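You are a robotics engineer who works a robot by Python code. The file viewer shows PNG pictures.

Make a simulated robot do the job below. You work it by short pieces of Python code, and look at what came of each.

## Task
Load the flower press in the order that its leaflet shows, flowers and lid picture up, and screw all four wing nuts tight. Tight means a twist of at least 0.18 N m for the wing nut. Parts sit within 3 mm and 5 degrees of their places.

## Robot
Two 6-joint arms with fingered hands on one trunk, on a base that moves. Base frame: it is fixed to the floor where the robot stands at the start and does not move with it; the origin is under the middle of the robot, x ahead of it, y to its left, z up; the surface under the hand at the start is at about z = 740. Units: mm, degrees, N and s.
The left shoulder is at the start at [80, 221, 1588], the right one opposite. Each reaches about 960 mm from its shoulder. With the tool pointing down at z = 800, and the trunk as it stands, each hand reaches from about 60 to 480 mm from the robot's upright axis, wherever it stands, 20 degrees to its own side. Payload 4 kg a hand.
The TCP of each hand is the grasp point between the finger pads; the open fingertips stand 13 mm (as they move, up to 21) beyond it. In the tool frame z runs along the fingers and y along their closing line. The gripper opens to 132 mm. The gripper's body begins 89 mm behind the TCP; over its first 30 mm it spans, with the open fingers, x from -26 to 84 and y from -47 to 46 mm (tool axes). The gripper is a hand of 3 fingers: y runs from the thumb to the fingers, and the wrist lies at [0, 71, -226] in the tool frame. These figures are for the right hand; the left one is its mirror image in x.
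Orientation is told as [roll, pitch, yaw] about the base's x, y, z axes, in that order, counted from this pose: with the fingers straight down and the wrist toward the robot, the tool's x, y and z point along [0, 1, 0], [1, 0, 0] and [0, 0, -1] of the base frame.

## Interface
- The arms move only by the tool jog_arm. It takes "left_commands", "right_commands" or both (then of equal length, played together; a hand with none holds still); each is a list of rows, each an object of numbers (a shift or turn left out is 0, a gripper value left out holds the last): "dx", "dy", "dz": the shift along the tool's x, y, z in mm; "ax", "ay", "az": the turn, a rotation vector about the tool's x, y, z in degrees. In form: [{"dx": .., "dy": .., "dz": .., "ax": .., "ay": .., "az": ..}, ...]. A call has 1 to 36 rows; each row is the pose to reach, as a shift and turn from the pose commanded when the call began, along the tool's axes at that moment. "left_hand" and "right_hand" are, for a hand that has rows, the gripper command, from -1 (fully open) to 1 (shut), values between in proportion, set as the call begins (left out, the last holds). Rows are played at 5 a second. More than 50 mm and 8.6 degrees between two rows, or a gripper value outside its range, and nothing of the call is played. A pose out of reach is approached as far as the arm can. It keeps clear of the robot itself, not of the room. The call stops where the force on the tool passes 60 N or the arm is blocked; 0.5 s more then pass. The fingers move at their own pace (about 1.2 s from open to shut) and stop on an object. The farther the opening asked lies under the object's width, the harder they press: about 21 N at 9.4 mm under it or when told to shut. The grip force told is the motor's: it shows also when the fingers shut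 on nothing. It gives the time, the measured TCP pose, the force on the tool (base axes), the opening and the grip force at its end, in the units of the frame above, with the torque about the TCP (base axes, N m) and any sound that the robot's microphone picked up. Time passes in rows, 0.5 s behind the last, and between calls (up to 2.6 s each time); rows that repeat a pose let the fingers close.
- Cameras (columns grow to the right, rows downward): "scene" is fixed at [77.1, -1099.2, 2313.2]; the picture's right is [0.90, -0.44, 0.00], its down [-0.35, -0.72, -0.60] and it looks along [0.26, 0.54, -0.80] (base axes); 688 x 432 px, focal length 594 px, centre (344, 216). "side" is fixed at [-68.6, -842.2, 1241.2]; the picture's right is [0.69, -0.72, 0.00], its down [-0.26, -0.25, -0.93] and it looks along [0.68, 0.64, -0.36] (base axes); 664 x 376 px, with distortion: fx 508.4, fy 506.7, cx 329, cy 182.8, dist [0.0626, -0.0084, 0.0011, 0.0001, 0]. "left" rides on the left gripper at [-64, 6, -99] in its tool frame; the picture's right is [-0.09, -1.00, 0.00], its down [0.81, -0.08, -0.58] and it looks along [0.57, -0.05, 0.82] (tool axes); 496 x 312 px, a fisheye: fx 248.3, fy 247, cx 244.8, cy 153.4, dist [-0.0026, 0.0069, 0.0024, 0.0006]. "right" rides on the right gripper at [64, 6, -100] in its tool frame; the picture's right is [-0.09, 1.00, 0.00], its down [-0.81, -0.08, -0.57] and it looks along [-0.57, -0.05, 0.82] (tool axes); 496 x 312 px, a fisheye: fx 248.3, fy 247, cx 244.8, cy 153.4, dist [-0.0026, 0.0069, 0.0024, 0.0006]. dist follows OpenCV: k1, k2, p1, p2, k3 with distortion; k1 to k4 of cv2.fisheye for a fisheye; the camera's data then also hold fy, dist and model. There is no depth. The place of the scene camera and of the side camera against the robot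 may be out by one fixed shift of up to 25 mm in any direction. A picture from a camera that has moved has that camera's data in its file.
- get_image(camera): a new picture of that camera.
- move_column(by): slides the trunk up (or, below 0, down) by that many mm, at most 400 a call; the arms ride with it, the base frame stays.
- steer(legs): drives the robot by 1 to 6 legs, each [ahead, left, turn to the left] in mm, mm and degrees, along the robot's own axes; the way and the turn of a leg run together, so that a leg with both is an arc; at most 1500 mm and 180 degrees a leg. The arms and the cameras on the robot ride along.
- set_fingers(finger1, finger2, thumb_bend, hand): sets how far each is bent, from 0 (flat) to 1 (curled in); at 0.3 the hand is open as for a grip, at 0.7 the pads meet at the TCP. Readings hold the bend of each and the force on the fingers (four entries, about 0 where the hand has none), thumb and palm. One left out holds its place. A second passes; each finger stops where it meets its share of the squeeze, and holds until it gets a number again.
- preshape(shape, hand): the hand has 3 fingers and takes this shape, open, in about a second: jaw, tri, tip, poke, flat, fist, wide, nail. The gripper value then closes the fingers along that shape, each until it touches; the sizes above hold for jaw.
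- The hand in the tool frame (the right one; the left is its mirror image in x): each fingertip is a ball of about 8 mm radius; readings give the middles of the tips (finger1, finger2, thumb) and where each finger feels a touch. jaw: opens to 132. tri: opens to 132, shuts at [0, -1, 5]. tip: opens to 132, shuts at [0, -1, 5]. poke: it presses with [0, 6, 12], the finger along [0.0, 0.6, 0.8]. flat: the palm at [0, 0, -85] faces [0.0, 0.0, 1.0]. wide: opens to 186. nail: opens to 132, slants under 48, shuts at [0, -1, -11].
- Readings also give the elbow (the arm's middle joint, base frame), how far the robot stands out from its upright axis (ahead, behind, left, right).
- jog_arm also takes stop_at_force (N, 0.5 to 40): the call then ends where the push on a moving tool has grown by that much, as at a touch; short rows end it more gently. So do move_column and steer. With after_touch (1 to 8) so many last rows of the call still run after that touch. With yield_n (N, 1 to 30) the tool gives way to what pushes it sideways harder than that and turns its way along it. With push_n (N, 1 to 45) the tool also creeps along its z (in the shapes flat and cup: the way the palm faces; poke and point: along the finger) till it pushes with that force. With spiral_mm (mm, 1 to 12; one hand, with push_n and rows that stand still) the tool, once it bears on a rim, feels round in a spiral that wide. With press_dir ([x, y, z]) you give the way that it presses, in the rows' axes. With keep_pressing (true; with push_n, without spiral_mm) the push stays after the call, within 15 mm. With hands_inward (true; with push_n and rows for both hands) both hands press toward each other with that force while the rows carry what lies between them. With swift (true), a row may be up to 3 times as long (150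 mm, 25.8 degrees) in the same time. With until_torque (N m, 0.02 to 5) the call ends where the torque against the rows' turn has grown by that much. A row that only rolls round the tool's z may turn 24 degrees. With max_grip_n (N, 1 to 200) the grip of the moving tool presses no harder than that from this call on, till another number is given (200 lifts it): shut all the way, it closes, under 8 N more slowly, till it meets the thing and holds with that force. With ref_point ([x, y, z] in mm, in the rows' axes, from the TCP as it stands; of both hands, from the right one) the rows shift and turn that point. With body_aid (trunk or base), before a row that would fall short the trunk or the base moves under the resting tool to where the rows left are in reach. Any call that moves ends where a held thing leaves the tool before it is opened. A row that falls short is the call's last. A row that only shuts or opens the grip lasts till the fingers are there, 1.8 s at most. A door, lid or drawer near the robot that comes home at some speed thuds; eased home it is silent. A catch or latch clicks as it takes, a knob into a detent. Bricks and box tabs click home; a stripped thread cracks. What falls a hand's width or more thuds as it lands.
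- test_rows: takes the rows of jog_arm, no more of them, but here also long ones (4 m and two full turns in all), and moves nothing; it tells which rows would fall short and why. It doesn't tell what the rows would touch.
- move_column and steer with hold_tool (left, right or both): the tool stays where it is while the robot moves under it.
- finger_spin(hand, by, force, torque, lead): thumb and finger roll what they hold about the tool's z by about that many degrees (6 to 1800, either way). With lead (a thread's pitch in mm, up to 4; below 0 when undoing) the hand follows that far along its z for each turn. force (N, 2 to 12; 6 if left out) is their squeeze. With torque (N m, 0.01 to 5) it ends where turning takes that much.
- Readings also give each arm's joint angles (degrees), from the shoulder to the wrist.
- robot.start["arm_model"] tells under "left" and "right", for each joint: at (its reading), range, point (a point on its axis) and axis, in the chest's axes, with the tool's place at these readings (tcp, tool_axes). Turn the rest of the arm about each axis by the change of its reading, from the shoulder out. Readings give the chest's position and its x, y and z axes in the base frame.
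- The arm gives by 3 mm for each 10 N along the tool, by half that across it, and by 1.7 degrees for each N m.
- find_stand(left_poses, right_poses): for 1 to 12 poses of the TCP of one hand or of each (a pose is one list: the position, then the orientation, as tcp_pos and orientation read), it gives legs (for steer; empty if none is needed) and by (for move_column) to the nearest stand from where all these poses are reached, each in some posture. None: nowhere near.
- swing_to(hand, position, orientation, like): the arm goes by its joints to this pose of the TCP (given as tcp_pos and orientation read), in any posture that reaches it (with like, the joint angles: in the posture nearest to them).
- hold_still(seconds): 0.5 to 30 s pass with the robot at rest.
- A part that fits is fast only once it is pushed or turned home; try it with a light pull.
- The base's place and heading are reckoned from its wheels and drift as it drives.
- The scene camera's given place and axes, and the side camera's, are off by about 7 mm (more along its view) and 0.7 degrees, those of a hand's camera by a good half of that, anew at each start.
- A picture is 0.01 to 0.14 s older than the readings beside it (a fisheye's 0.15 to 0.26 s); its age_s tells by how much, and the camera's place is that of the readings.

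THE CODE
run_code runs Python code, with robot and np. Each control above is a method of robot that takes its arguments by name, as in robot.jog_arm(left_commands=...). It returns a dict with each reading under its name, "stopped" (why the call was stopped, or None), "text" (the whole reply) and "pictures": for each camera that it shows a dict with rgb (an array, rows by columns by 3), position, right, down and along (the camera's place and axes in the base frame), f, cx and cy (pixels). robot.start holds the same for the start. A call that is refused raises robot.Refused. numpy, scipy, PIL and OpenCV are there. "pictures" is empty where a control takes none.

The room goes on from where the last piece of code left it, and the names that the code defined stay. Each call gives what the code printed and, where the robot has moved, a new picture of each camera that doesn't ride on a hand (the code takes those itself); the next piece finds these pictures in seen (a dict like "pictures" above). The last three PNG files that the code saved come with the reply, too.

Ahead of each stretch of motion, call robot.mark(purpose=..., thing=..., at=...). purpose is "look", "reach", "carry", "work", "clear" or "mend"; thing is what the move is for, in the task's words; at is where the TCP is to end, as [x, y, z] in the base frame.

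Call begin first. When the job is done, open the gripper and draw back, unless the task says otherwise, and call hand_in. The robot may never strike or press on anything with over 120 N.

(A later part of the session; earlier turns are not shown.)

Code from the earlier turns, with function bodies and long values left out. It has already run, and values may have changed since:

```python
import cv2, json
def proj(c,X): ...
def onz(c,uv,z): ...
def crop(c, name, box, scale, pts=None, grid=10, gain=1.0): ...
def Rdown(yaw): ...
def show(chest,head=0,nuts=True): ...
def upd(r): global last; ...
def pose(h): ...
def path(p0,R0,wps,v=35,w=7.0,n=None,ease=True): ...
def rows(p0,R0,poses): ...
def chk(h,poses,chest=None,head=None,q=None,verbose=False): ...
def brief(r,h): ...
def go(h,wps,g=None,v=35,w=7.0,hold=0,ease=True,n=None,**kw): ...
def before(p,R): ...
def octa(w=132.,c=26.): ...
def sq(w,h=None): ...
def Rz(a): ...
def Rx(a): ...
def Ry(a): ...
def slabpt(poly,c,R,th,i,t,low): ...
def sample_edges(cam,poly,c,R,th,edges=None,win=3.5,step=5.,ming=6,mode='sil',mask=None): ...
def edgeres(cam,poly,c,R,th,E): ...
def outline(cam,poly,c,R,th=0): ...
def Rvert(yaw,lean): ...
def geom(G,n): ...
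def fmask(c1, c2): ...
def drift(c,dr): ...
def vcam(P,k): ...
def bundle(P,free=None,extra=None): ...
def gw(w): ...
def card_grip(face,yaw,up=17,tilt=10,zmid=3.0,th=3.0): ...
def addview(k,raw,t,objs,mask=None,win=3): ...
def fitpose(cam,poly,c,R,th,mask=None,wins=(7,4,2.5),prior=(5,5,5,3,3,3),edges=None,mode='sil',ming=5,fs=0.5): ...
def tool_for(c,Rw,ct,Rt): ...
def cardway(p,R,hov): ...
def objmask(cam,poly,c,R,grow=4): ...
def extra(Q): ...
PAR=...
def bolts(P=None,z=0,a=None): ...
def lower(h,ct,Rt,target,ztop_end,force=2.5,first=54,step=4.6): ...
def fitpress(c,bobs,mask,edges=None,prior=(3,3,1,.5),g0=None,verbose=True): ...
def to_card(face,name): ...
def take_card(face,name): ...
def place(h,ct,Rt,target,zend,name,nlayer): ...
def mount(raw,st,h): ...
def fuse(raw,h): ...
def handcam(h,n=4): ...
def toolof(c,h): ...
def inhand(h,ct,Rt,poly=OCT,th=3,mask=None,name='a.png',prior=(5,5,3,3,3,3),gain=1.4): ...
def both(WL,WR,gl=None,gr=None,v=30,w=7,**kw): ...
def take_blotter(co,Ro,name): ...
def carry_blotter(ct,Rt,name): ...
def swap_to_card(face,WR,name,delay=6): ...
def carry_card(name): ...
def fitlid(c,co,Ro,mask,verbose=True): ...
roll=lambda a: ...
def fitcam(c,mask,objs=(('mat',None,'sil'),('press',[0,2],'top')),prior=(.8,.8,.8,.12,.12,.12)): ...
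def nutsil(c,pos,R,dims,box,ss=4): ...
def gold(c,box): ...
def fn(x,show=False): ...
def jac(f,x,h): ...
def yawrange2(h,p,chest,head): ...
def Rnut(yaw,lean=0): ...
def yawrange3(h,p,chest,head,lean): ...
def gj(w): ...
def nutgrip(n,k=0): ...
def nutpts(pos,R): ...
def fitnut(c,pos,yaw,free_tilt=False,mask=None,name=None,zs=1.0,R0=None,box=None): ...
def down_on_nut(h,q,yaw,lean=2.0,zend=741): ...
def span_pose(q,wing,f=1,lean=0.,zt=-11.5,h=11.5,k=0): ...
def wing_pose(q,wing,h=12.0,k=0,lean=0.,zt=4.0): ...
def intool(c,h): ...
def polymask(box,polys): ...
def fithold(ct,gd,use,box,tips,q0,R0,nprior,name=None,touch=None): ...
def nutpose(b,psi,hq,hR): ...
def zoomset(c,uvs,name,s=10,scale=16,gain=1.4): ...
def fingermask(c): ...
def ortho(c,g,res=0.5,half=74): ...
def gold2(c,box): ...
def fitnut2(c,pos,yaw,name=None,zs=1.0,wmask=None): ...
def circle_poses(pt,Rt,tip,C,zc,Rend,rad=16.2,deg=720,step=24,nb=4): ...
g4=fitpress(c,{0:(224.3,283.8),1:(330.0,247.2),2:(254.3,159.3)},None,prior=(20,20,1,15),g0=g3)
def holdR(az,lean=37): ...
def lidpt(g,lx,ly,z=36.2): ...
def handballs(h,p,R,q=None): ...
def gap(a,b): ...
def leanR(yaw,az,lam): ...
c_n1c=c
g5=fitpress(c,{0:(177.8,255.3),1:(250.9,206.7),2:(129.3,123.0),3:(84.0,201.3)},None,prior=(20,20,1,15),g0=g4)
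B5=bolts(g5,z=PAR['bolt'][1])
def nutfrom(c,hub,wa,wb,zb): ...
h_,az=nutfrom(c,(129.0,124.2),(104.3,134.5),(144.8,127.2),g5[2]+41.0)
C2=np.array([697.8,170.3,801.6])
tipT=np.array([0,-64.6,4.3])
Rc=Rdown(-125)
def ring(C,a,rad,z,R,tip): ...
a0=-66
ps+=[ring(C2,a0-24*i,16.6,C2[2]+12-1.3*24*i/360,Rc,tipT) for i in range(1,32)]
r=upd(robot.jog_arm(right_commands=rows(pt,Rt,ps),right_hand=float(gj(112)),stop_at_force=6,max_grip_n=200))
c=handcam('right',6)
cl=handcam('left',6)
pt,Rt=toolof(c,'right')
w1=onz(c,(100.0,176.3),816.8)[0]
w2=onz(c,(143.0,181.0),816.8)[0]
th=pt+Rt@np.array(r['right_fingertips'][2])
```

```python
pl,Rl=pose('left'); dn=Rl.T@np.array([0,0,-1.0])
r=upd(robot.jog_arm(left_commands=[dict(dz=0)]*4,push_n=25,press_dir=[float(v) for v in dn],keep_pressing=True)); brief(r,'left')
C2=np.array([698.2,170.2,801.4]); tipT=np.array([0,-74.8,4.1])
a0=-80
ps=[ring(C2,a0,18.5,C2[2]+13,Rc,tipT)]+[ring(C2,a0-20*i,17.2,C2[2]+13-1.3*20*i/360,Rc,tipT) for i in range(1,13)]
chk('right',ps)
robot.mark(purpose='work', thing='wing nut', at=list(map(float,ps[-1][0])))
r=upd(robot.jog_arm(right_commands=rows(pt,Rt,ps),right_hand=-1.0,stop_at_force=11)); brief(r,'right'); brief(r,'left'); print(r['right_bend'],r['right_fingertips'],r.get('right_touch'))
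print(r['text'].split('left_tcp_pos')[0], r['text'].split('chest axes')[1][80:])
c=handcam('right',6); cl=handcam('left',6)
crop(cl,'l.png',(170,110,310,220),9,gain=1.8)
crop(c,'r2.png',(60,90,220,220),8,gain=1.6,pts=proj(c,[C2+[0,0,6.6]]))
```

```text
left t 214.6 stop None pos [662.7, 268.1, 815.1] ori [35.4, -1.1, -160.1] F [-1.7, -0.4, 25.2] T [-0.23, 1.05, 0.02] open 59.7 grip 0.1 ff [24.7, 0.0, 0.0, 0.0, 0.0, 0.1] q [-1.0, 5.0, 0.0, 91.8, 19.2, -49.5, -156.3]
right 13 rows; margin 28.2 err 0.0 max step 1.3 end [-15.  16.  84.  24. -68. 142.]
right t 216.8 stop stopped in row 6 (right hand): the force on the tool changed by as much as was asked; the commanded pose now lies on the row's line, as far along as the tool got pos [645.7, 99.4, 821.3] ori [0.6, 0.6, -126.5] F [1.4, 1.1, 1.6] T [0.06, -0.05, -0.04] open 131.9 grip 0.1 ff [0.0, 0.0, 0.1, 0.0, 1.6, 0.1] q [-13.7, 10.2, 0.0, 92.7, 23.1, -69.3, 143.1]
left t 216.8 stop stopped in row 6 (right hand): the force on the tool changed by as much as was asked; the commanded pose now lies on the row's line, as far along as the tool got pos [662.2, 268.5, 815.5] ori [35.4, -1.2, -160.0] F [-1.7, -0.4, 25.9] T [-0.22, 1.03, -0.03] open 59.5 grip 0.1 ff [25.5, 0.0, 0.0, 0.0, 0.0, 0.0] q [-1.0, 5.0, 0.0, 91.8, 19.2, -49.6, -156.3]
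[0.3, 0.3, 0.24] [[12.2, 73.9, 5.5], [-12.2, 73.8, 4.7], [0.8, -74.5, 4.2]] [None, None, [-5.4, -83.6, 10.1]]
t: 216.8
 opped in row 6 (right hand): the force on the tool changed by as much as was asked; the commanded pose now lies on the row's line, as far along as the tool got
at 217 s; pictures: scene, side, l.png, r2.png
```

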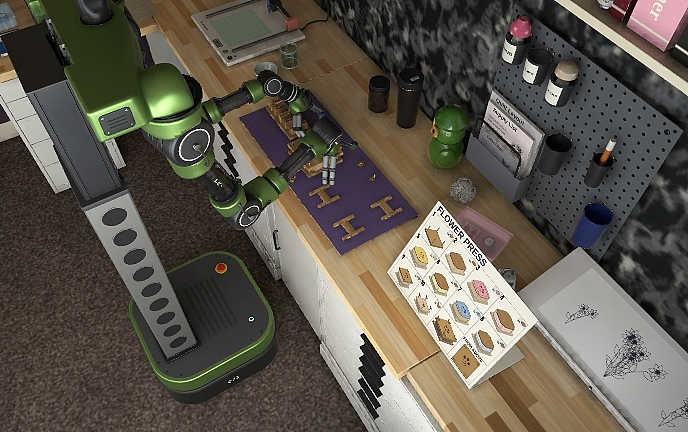

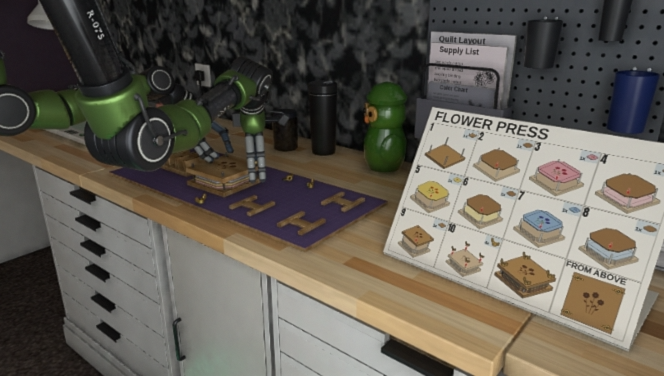

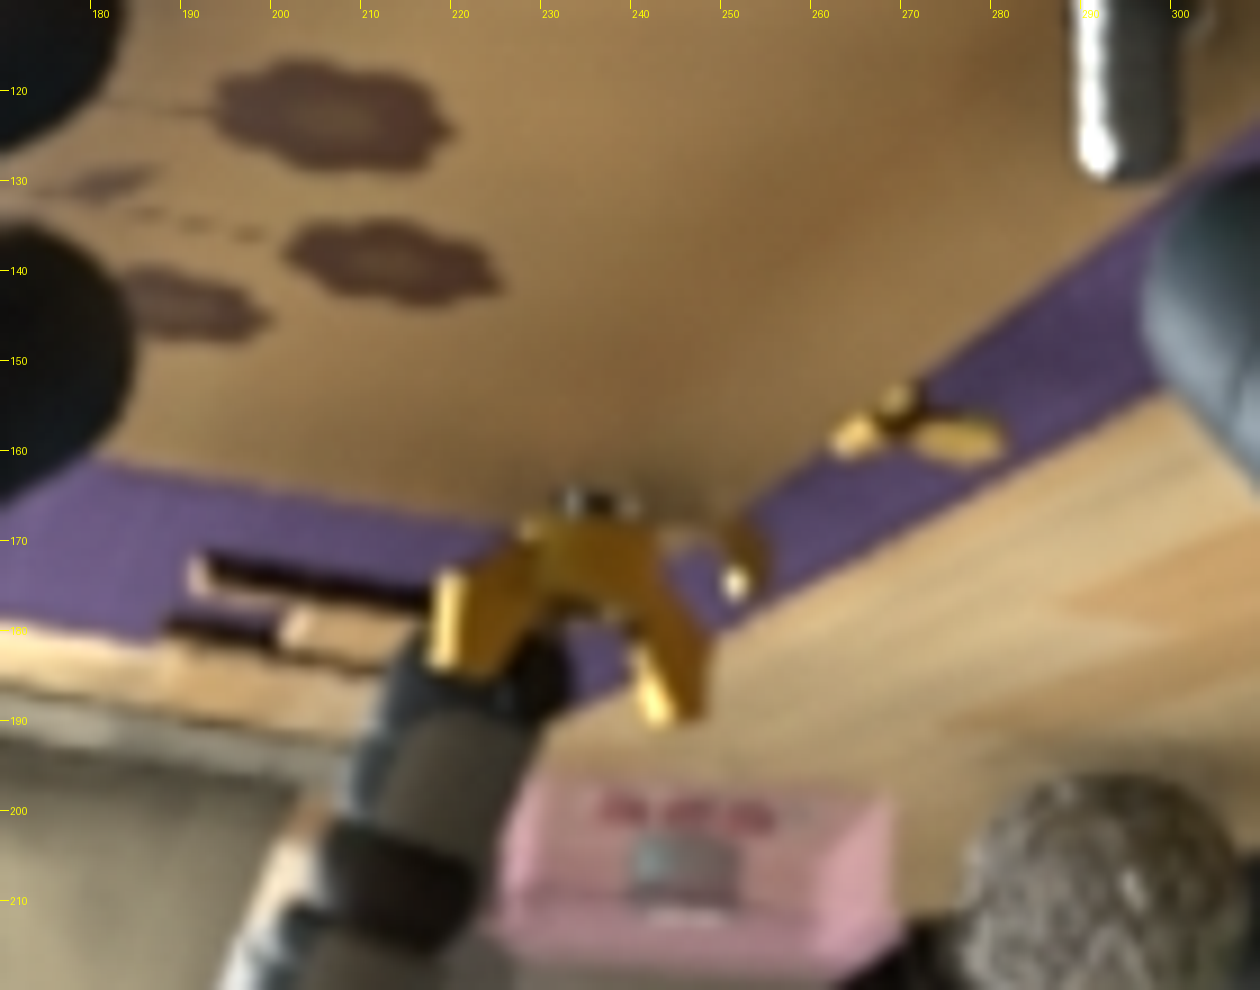

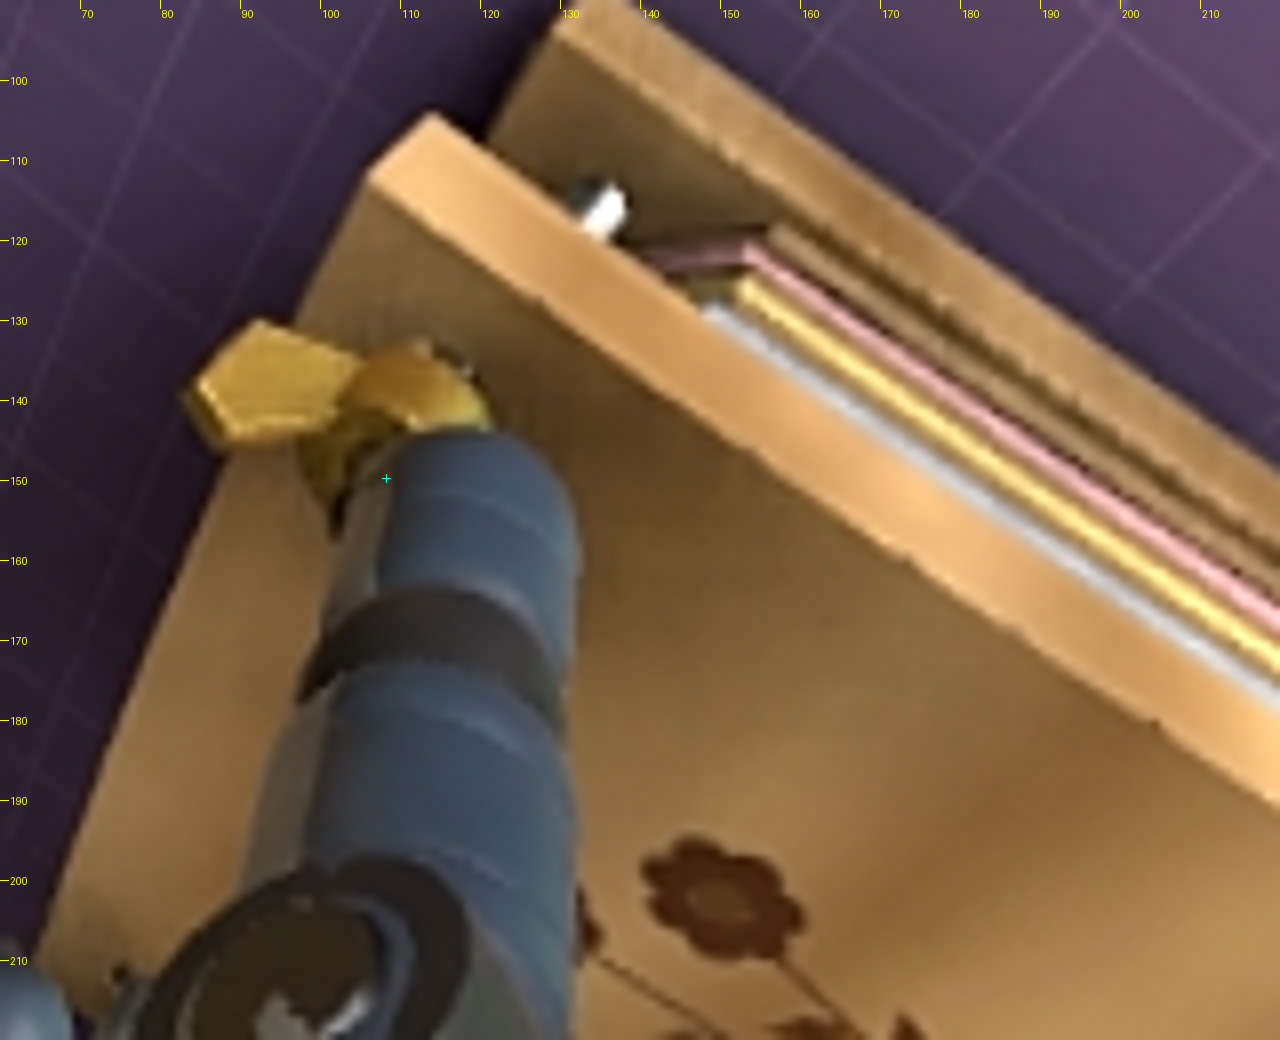

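```python
pt,Rt=toolof(c,'right')
print('corner',onz(c,(105.8,111.8),796.8)[0],'wing',onz(c,(83.5,139.3),816.6)[0]-C2)
sh=onz(c,(105.8,111.8),796.8)[0]-np.array([712.2,156.5,796.8]); print(sh)
C2=np.array([698.0,170.3,801.2])+sh*[1,1,0]
def ring2(C,a,z,R,tip,r0=19.5,e=1.3):
    n=R@np.array([0,-1.0,0]); an=np.degrees(np.arctan2(n[1],n[0]))+155
    return ring(C,a,r0+e*np.cos(np.radians(a-an)),z,R,tip)
th=pt+Rt@tipT; print('thumb',th-C2)
ps=[(pt+[0,-5,0.5],Rt)]+[ring2(C2,-125-20*i,C2[2]+12-1.3*20*i/360,Rc,tipT) for i in range(0,19)]
print([(p+R@tipT-C2).round(1) for p,R in ps[:5]]); chk('right',ps)
robot.mark(purpose='work', thing='wing nut', at=list(map(float,ps[-1][0])))
r=upd(robot.jog_arm(right_commands=rows(pt,Rt,ps),stop_at_force=11)); brief(r,'right'); brief(r,'left'); print(r['right_bend'],r['right_fingertips'],r.get('right_touch'))
c=handcam('right',6); cl=handcam('left',6)
crop(cl,'l.png',(170,110,310,220),9,gain=1.8)
crop(c,'r2.png',(60,90,220,220),8,gain=1.6,pts=proj(c,[C2+[0,0,6.6]]))
```

```text
corner [714.93 157.06 796.8 ] wing [16.23 -1.67 15.2 ]
[2.73 0.56 0.  ]
thumb [-10.21 -11.45  16.55]
[array([-10.2, -16.5,  17.1]), array([-11.9, -16.9,  12. ]), array([-17. , -11.9,  11.9]), array([-20. ,  -5.4,  11.9]), array([-20.5,   1.8,  11.8])]
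right 20 rows; margin 28.1 err 0.0 max step 1.8 end [-13.  11.  90.  25. -70. 140.]
right t 222.8 stop None pos [645.3, 91.9, 814.3] ori [0.0, -0.1, -124.9] F [2.5, -1.1, -0.9] T [-0.02, 0.02, -0.19] open 131.4 grip 0.1 ff [0.0, 0.0, 0.1, 0.0, 2.2, 0.1] q [-12.6, 10.5, 0.0, 91.5, 24.5, -70.4, 140.6]
left t 222.8 stop None pos [662.6, 268.6, 815.6] ori [35.3, -1.2, -160.1] F [-3.1, 1.6, 25.7] T [-0.23, 1.01, -0.06] open 59.5 grip 0.1 ff [25.4, 0.0, 0.1, 0.1, 0.0, 0.0] q [-0.9, 5.1, 0.0, 91.8, 19.2, -49.8, -156.4]
[0.3, 0.3, 0.3] [[12.2, 73.9, 5.5], [-12.2, 73.8, 4.7], [-0.2, -74.8, 3.8]] [None, None, [-5.8, -82.6, 10.4]]
at 223 s; pictures: scene, side, l.png, r2.png
```

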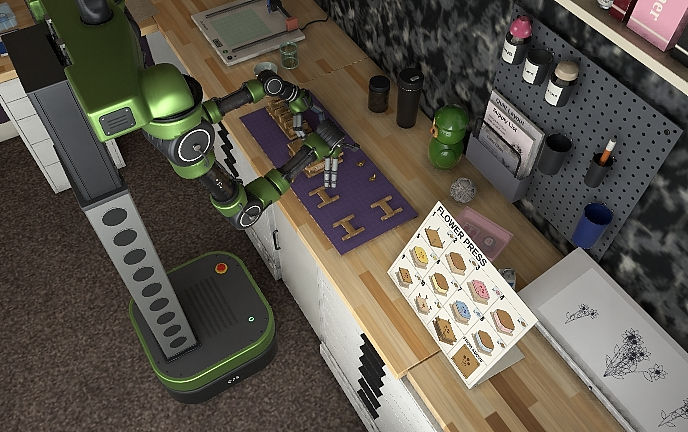

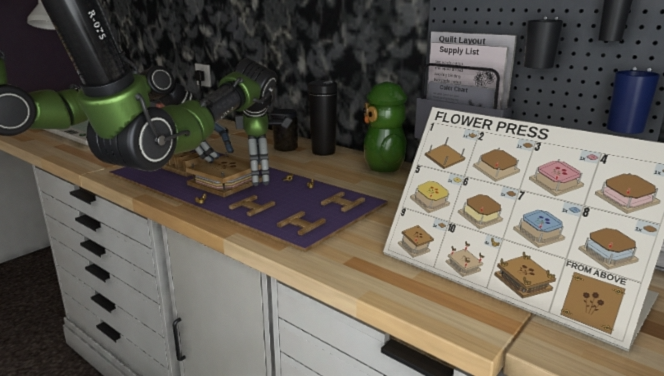

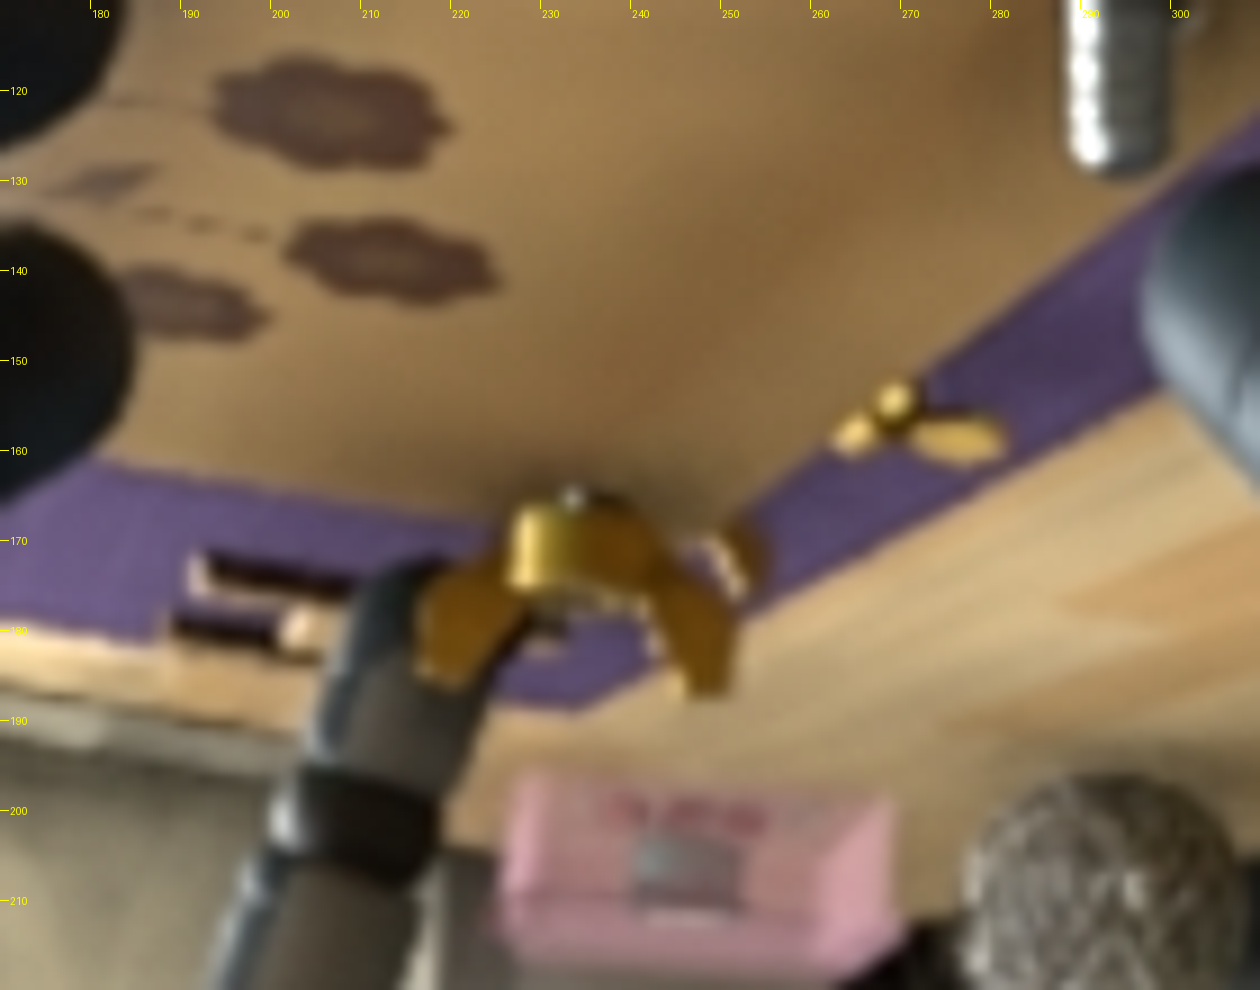

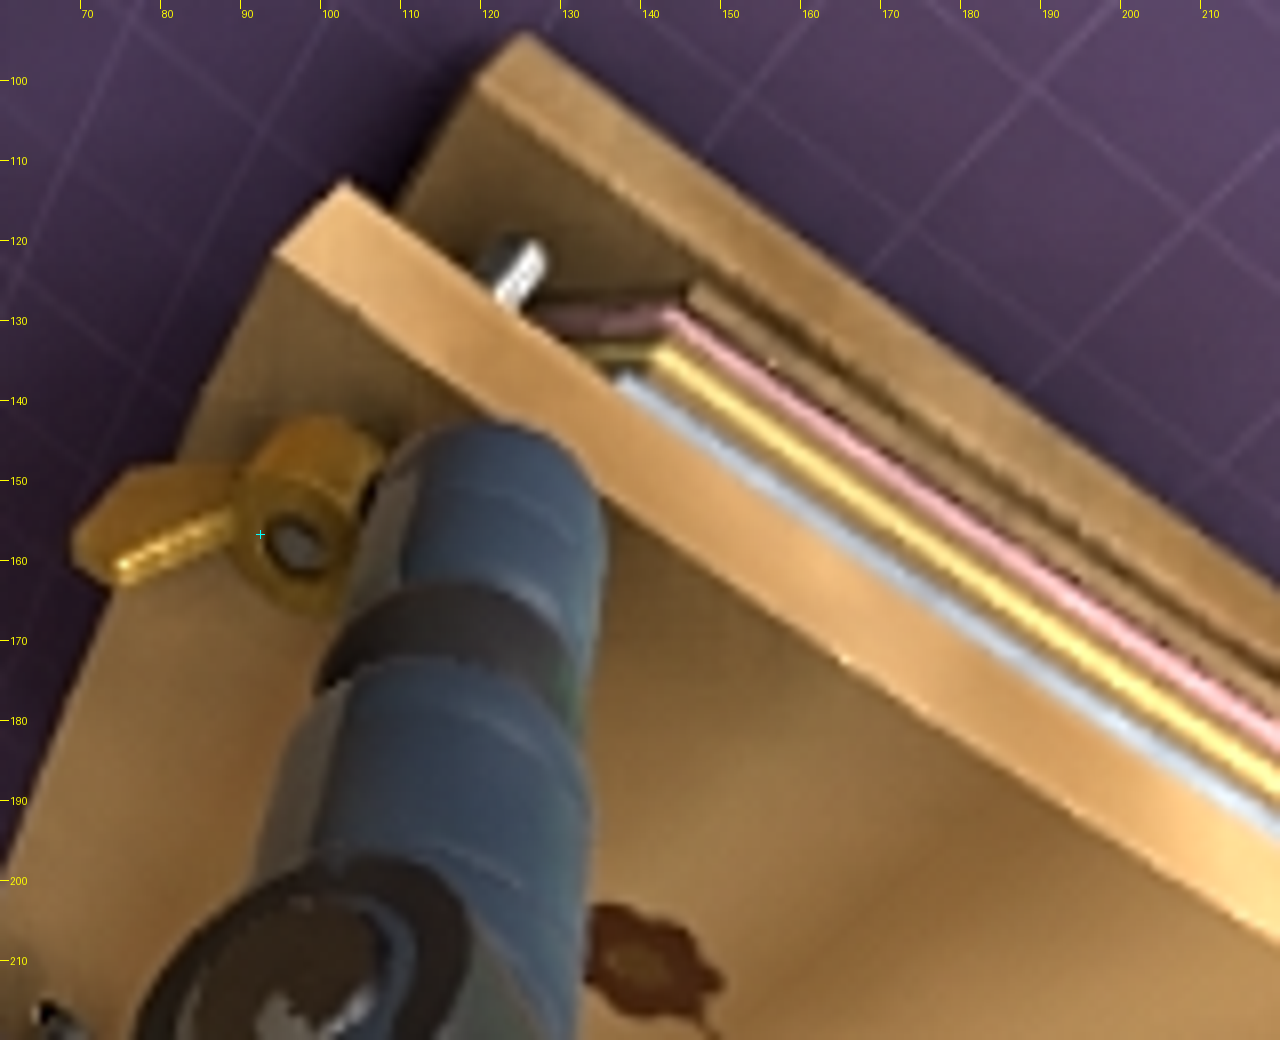

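```python
pt,Rt=toolof(c,'right')
hub=onz(c,(96.3,157.8),806.7)[0]; print(hub,'corner',onz(c,(93.8,121.5),796.8)[0]-hub)
C2=hub-[0,0,6.6]; th=pt+Rt@tipT; print('thumb',th-C2); a0=np.degrees(np.arctan2(*(th-C2)[1::-1])); print(a0, pt, pose('right')[0])
ps=[ring2(C2,a0-24*i,max(C2[2]+11.5-1.3*24*i/360,809.0),Rc,tipT) for i in range(1,37)]
chk('right',ps)
robot.mark(purpose='work', thing='wing nut', at=list(map(float,ps[-1][0])))
r=upd(robot.jog_arm(right_commands=rows(pt,Rt,ps),stop_at_force=9)); brief(r,'right'); brief(r,'left'); print(r['right_bend'],r['right_fingertips'],r.get('right_touch'))
c=handcam('right',6); cl=handcam('left',6)
crop(cl,'l.png',(170,110,310,220),9,gain=1.8)
crop(c,'r2.png',(60,90,220,220),8,gain=1.6,pts=proj(c,[C2+[0,0,4]]))
```

```text
[698.43 170.52 806.7 ] corner [ 15.71 -13.18  -9.9 ]
thumb [-10.28 -17.67  10.58]
-120.19296167760693 [645.34  91.53 814.98] [645.3  91.9 814.3]
right 36 rows; margin 28.0 err 0.0 max step 1.7 end [-17.  14.  86.  23. -67. 143.]
right t 235.3 stop None pos [654.6, 129.0, 813.9] ori [0.0, -0.1, -124.6] F [1.0, 1.3, 1.1] T [0.01, 0.0, 0.04] open 132.1 grip 0.1 ff [0.1, 0.0, 0.1, 0.0, 1.8, 0.0] q [-16.6, 13.6, 0.0, 87.1, 22.9, -67.8, 143.4]
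left t 235.3 stop None pos [663.0, 268.5, 815.4] ori [35.5, -1.1, -159.8] F [-1.3, 0.5, 24.7] T [-0.2, 1.0, 0.0] open 60.0 grip 0.0 ff [24.8, 0.0, 0.1, 0.0, 0.0, 0.0] q [-1.0, 5.0, 0.0, 91.8, 19.2, -49.6, -156.3]
[0.3, 0.3, 0.28] [[12.2, 73.9, 5.5], [-12.2, 73.8, 4.7], [0.5, -76.4, 3.9]] [None, None, [1.3, -67.0, -0.9]]
at 235 s; pictures: scene, side, l.png, r2.png
```

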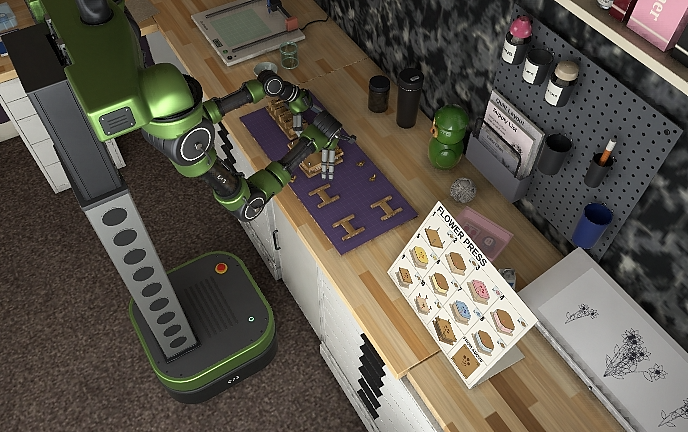

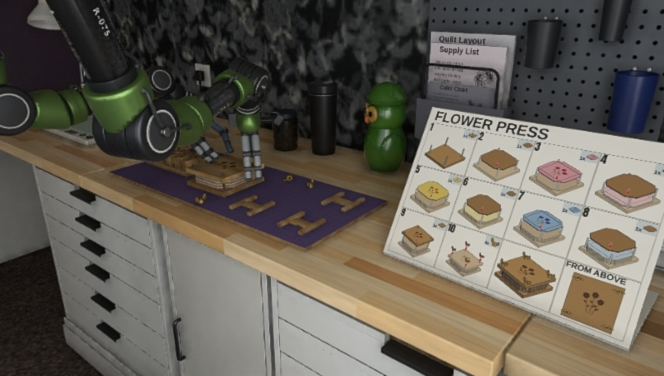

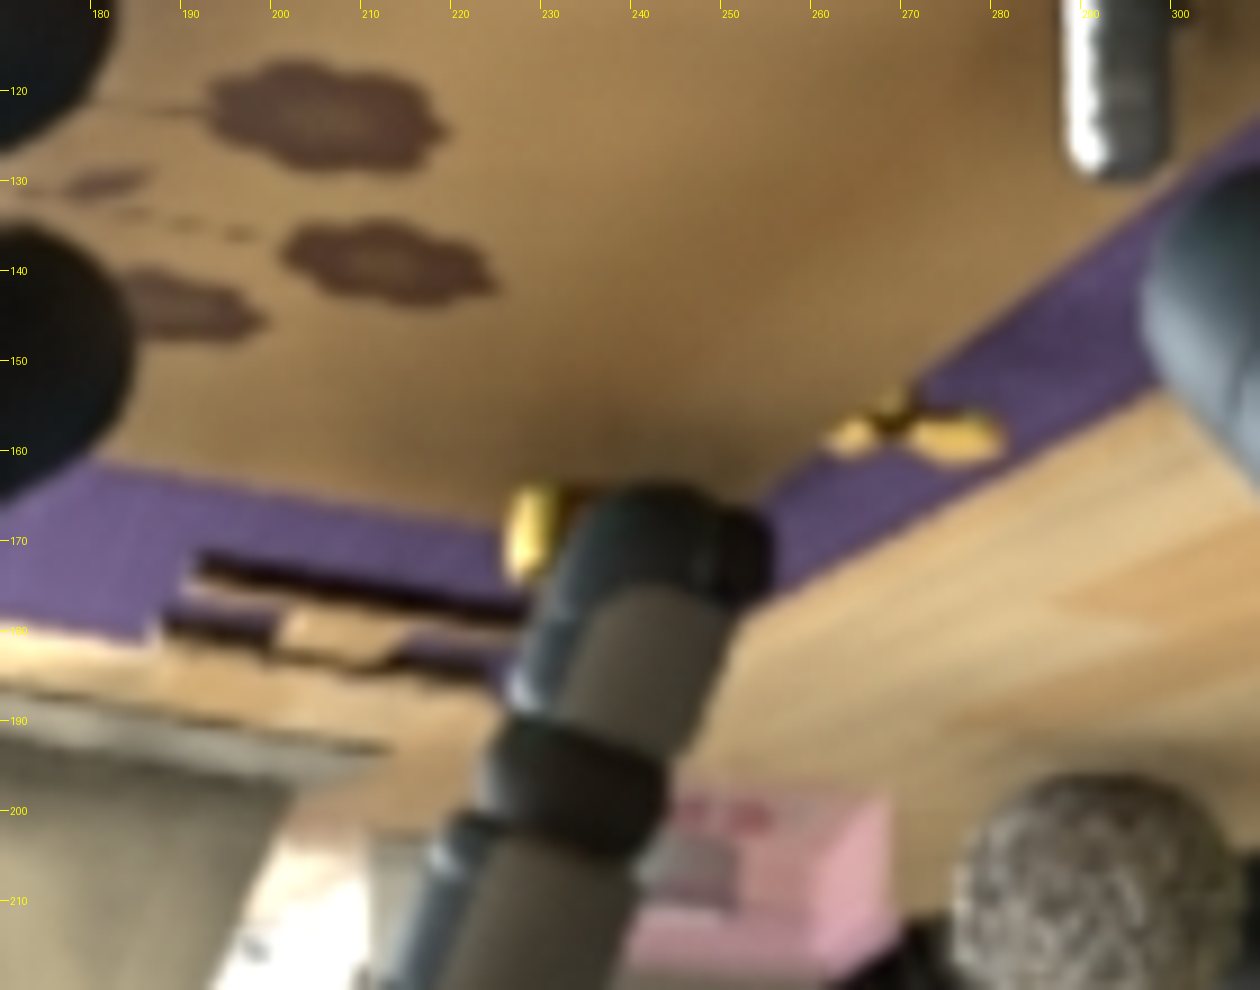

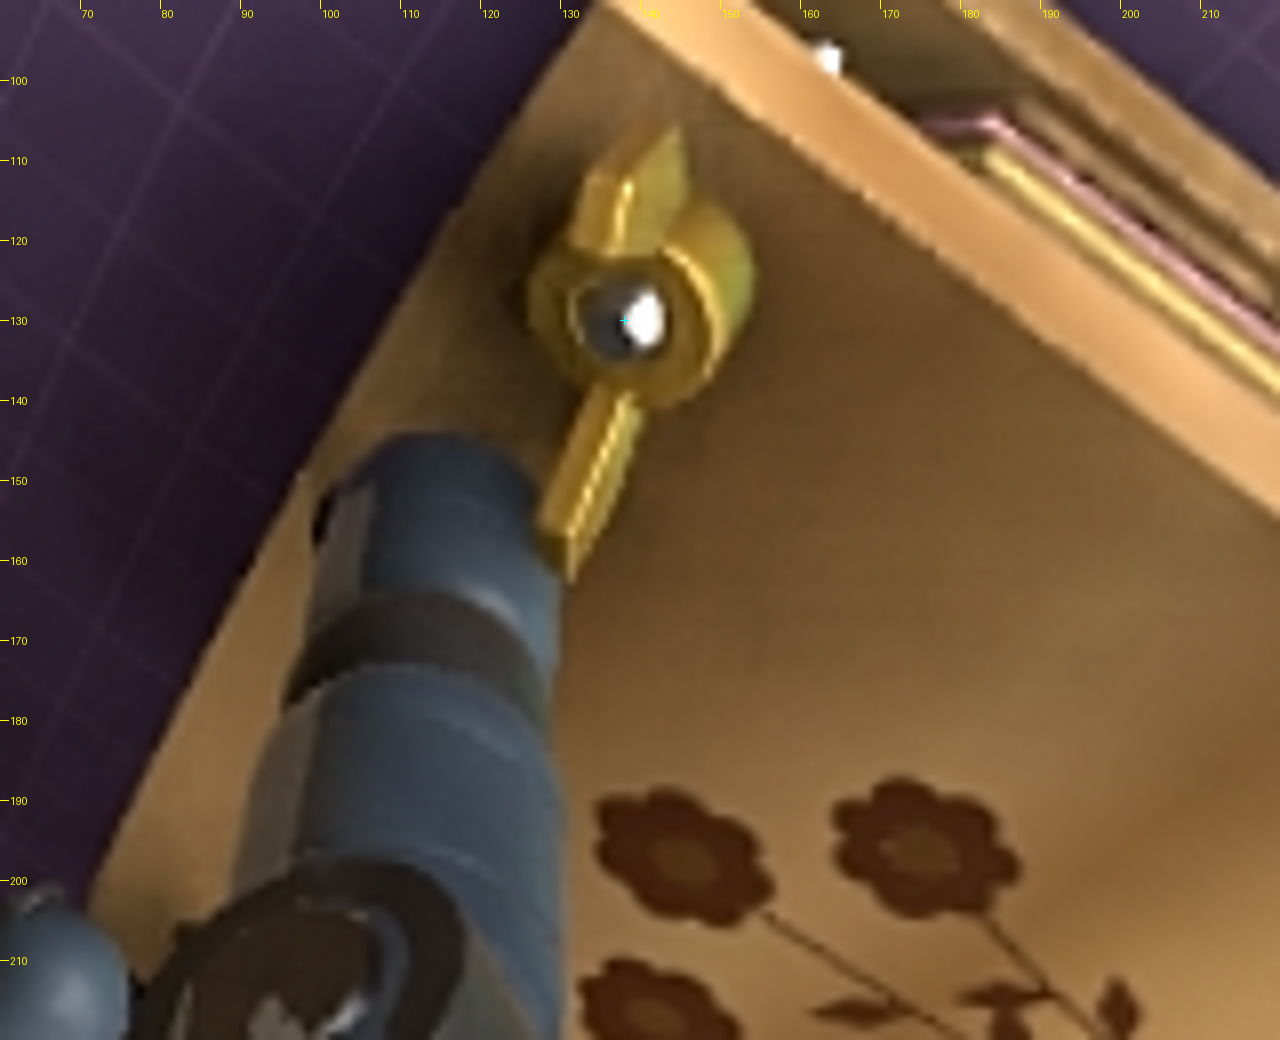

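```python
cl_n1=cl; c_n1d=c
crop(cl,'l.png',(215,150,260,195),22,gain=2.2,grid=5)
crop(c,'r2.png',(115,98,165,168),16,gain=1.8,grid=5)
hole=np.array([698.3,170.4,796.8]); d=(cl['position']-hole); print(d,np.linalg.norm(d)); d[2]=0; d/=np.linalg.norm(d)
print('hole centre',proj(cl,hole),'near rim',proj(cl,hole+4.1*d),'far rim',proj(cl,hole-4.1*d))
for gp in(0,1,2,4.5): print(gp,'hub near bottom',proj(cl,hole+7.5*d+[0,0,gp]).round(1),'near top',proj(cl,hole+7.5*d+[0,0,gp+6.6]).round(1),'side bottom',proj(cl,hole+[0,0,gp]).round(1),'side top',proj(cl,hole+[0,0,gp+6.6]).round(1))
print(proj(cl,[lidpt(g5,70.2,-70.2),lidpt(g5,50,-70.2),lidpt(g5,30,-70.2)]))
```

```text
[-80.65 204.14  66.75] 229.41747567444128
hole centre [[236.42 164.62]] near rim [[236.54 163.32]] far rim [[236.31 165.88]]
0 hub near bottom [[236.6 162.2]] near top [[236.  169.2]] side bottom [[236.4 164.6]] side top [[235.8 171.4]]
1 hub near bottom [[236.5 163.3]] near top [[235.9 170.3]] side bottom [[236.3 165.6]] side top [[235.7 172.5]]
2 hub near bottom [[236.4 164.3]] near top [[235.8 171.4]] side bottom [[236.2 166.7]] side top [[235.6 173.5]]
4.5 hub near bottom [[236.2 167. ]] near top [[235.6 174.1]] side bottom [[236.  169.3]] side top [[235.4 176.2]]
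[[245.37 170.09]
 [225.55 166.92]
 [205.26 163.59]]
at 235 s; pictures: l.png, r2.png
```

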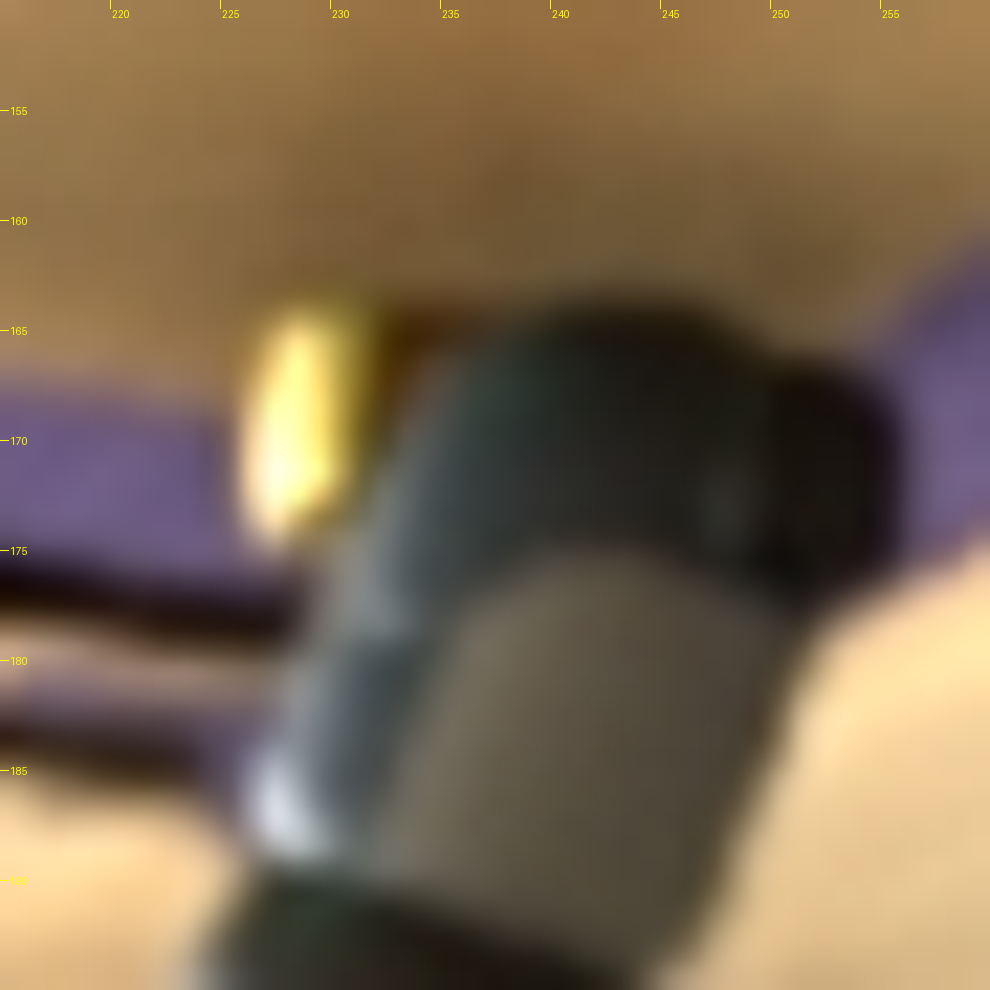

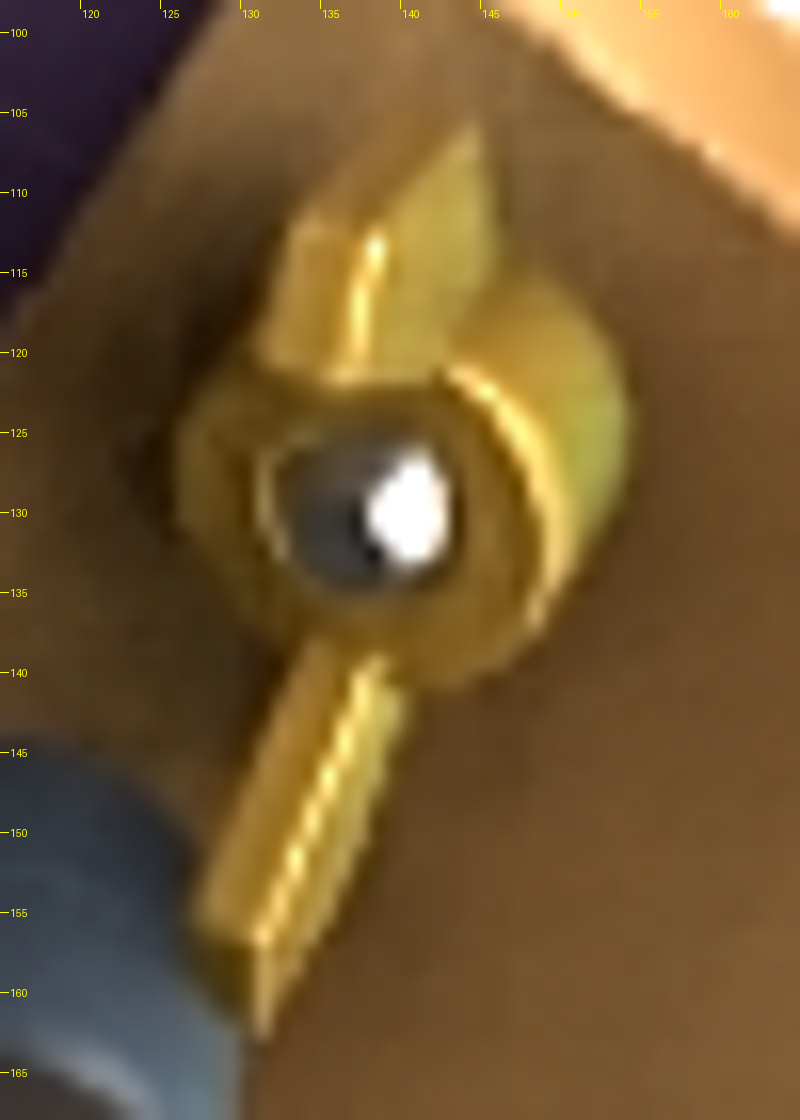

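```python
AX=np.array([-5.1,6.5]); WA=122.0
def grip_pose(q,wing,z):
    R=Rdown(wing-WA); p=np.array([q[0],q[1],z])-R@np.array([AX[0],AX[1],0]); return p,R
q2=np.array([766.3,36.5,750.3])
P,R=grip_pose(q2,20.5,766.3+42)
p0,R0=pose('right')
wps=[(p0+[0,2,28],R0),((p0+P)/2*[1,1,0]+[0,0,840],Rdown(-113)),(P,R)]
ps=path(p0,R0,wps,32,7); chk('right',ps+[(P-[0,0,42],R)])
print([ (p).round() for p,_ in ps])
robot.mark(purpose='reach', thing='wing nut', at=list(map(float,P-[0,0,42])))
r=go('right',[wps[0]],v=16,n=2,ease=False)
r=go('right',wps[1:],g=gj(14),v=32,w=7)
r=upd(robot.set_fingers(finger1=0.68,finger2=0.60,hand='right')); print(r['right_bend'],r['right_fingertips'])
brief(r,'left')
c=handcam('right',6)
crop(c,'r.png',(0,0,496,312),3,gain=1.3,pts=proj(c,[q2]))
```

```text
right 9 rows; margin 27.5 err 0.0 max step 12.3 end [ -2.  39.  38.  41. -69.  96.]
[array([655., 131., 832.]), array([658., 128., 842.]), array([681., 111., 841.]), array([709.,  89., 840.]), array([730.,  73., 836.]), array([751.,  58., 825.]), array([766.,  47., 814.]), array([773.,  42., 808.])]
right t 237.2 stop None pos [652.8, 132.2, 841.6] ori [0.0, -0.2, -124.7] F [0.8, 0.0, -0.2] T [0.01, -0.04, 0.0] open 131.7 grip 0.0 ff [0.1, 0.0, 0.0, 0.0, 0.0, 0.1] q [-16.8, 14.3, 0.0, 90.7, 22.0, -71.6, 145.5]
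right t 239.3 stop None pos [775.1, 39.5, 807.8] ori [0.1, 0.1, -101.5] F [-0.1, 0.6, 0.6] T [0.0, -0.03, 0.01] open 22.0 grip 10.8 ff [0.0, 0.1, 0.0, 0.0, 0.0, 0.1] q [-2.2, 34.7, 0.0, 53.5, 38.7, -76.8, 103.1]
[0.68, 0.6, 0.82] [[12.1, 11.3, 4.6], [-12.4, 24.4, 4.1], [0.1, -2.9, -2.1]]
left t 240.3 stop None pos [662.1, 268.6, 817.6] ori [35.5, -1.1, -159.9] F [-0.3, 0.1, 25.0] T [-0.24, 0.96, 0.0] open 59.6 grip 0.1 ff [25.5, 0.1, 0.0, 0.0, 0.1, 0.0] q [-1.0, 5.0, 0.0, 92.0, 19.2, -49.6, -156.3]
at 240 s; pictures: scene, side, r.png
```

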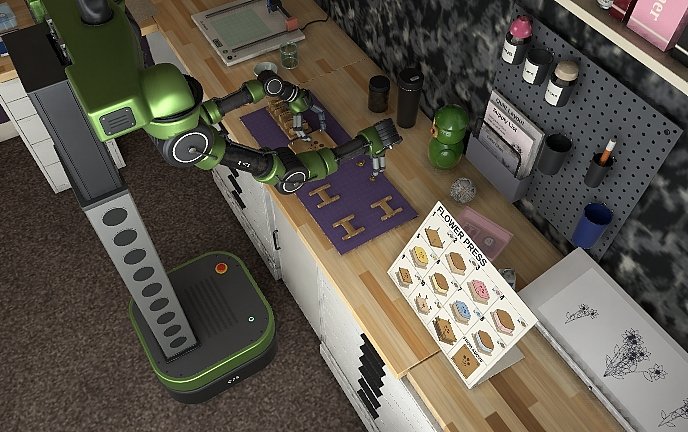

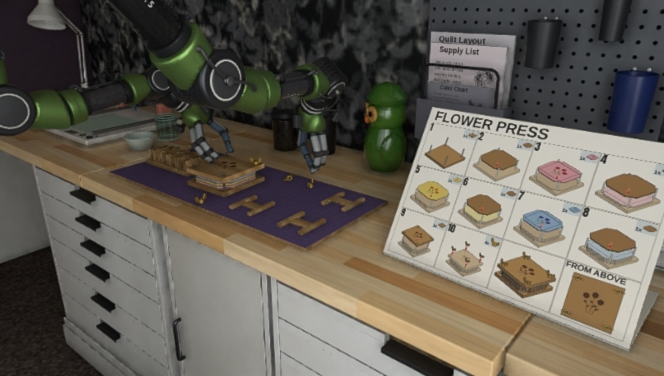

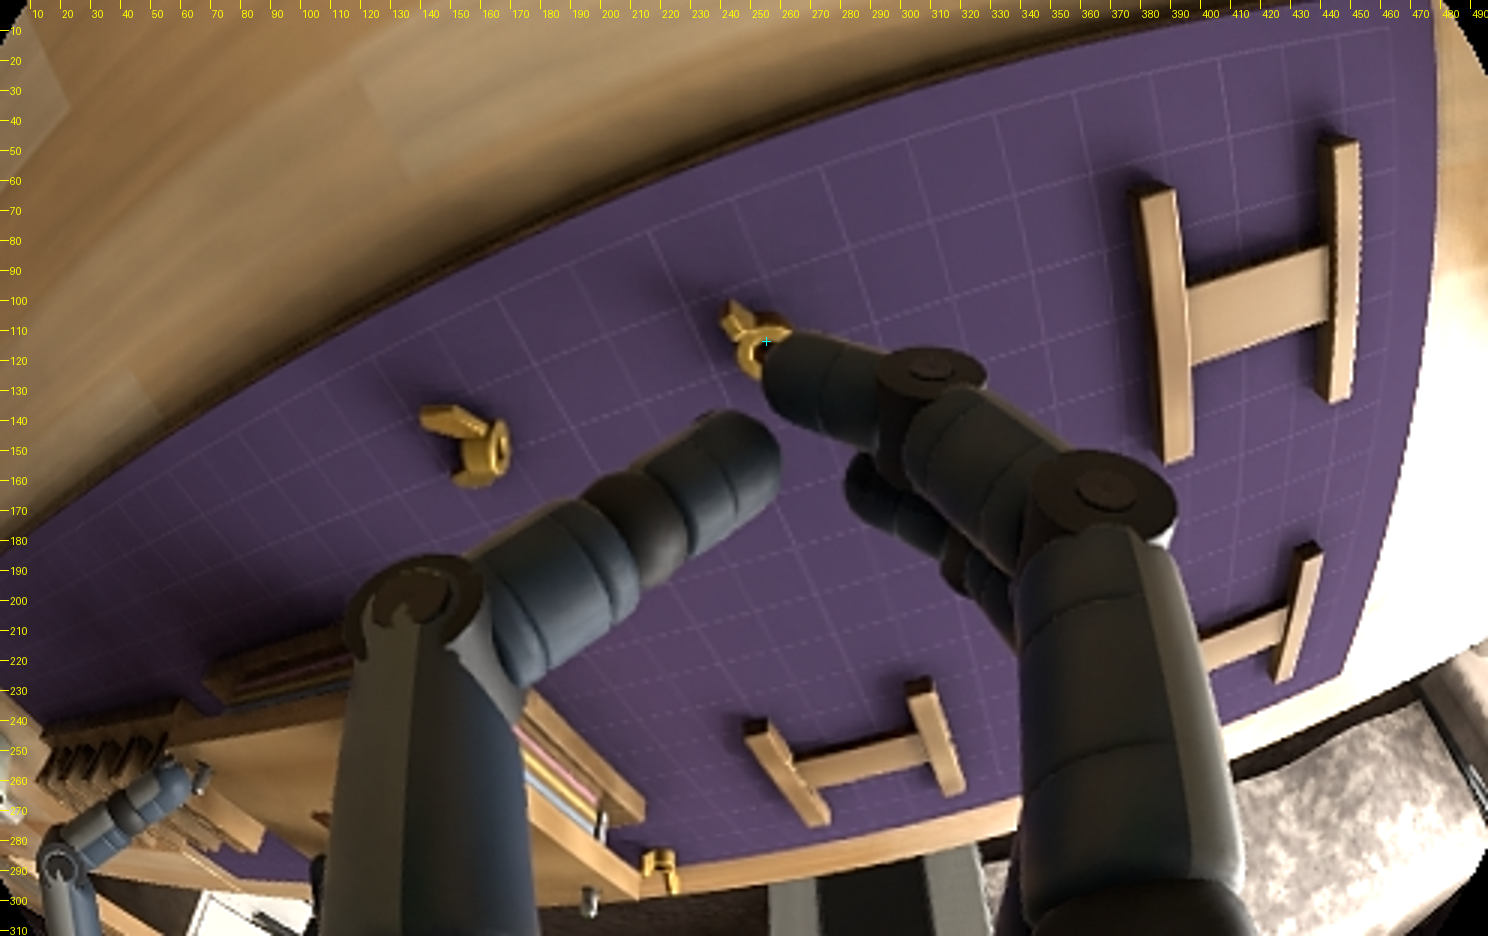

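```python
r=upd(robot.set_fingers(thumb_bend=0.675,hand='right')); print(r['right_bend'],r['right_fingertips']); brief(r,'right')
c=handcam('right',6)
def fmask(c):
    im=np.asarray(c['rgb'],float); dark=((im[...,1]-im[...,2])<4)&((im[...,0]-im[...,1])<5)
    return cv2.dilate(cv2.morphologyEx(dark.astype(np.uint8),cv2.MORPH_OPEN,np.ones((5,5))),np.ones((3,3)))>0
pos,Rn=fitnut(c,q2,20.5,mask=fmask(c),name='fit.png',zs=0.5)
pt,Rt=toolof(c,'right'); nq=Rt.T@(pos-pt); nR=Rt.T@Rn; print('in tool',nq.round(2),np.degrees(np.arctan2(nR[1,0],nR[0,0])),pt)
```

```text
[0.68, 0.6, 0.67] [[12.1, 11.3, 4.6], [-12.4, 24.4, 4.1], [0.6, -14.4, 4.1]]
right t 241.4 stop None pos [775.4, 39.4, 807.3] ori [0.1, 0.1, -101.5] F [1.0, -0.3, -0.6] T [0.04, -0.01, -0.01] open 12.7 grip 0.0 ff [0.0, 0.0, 0.1, 0.0, 0.0, 0.0] q [-2.2, 34.8, 0.0, 53.4, 38.7, -76.7, 103.1]
  nut [766.53  36.53 750.26] [-0.    0.   20.03]
in tool [-7.18  4.92 57.27] -31.53213463973109 [774.47  39.86 807.54]
at 241 s; pictures: scene, side, fit.png
```

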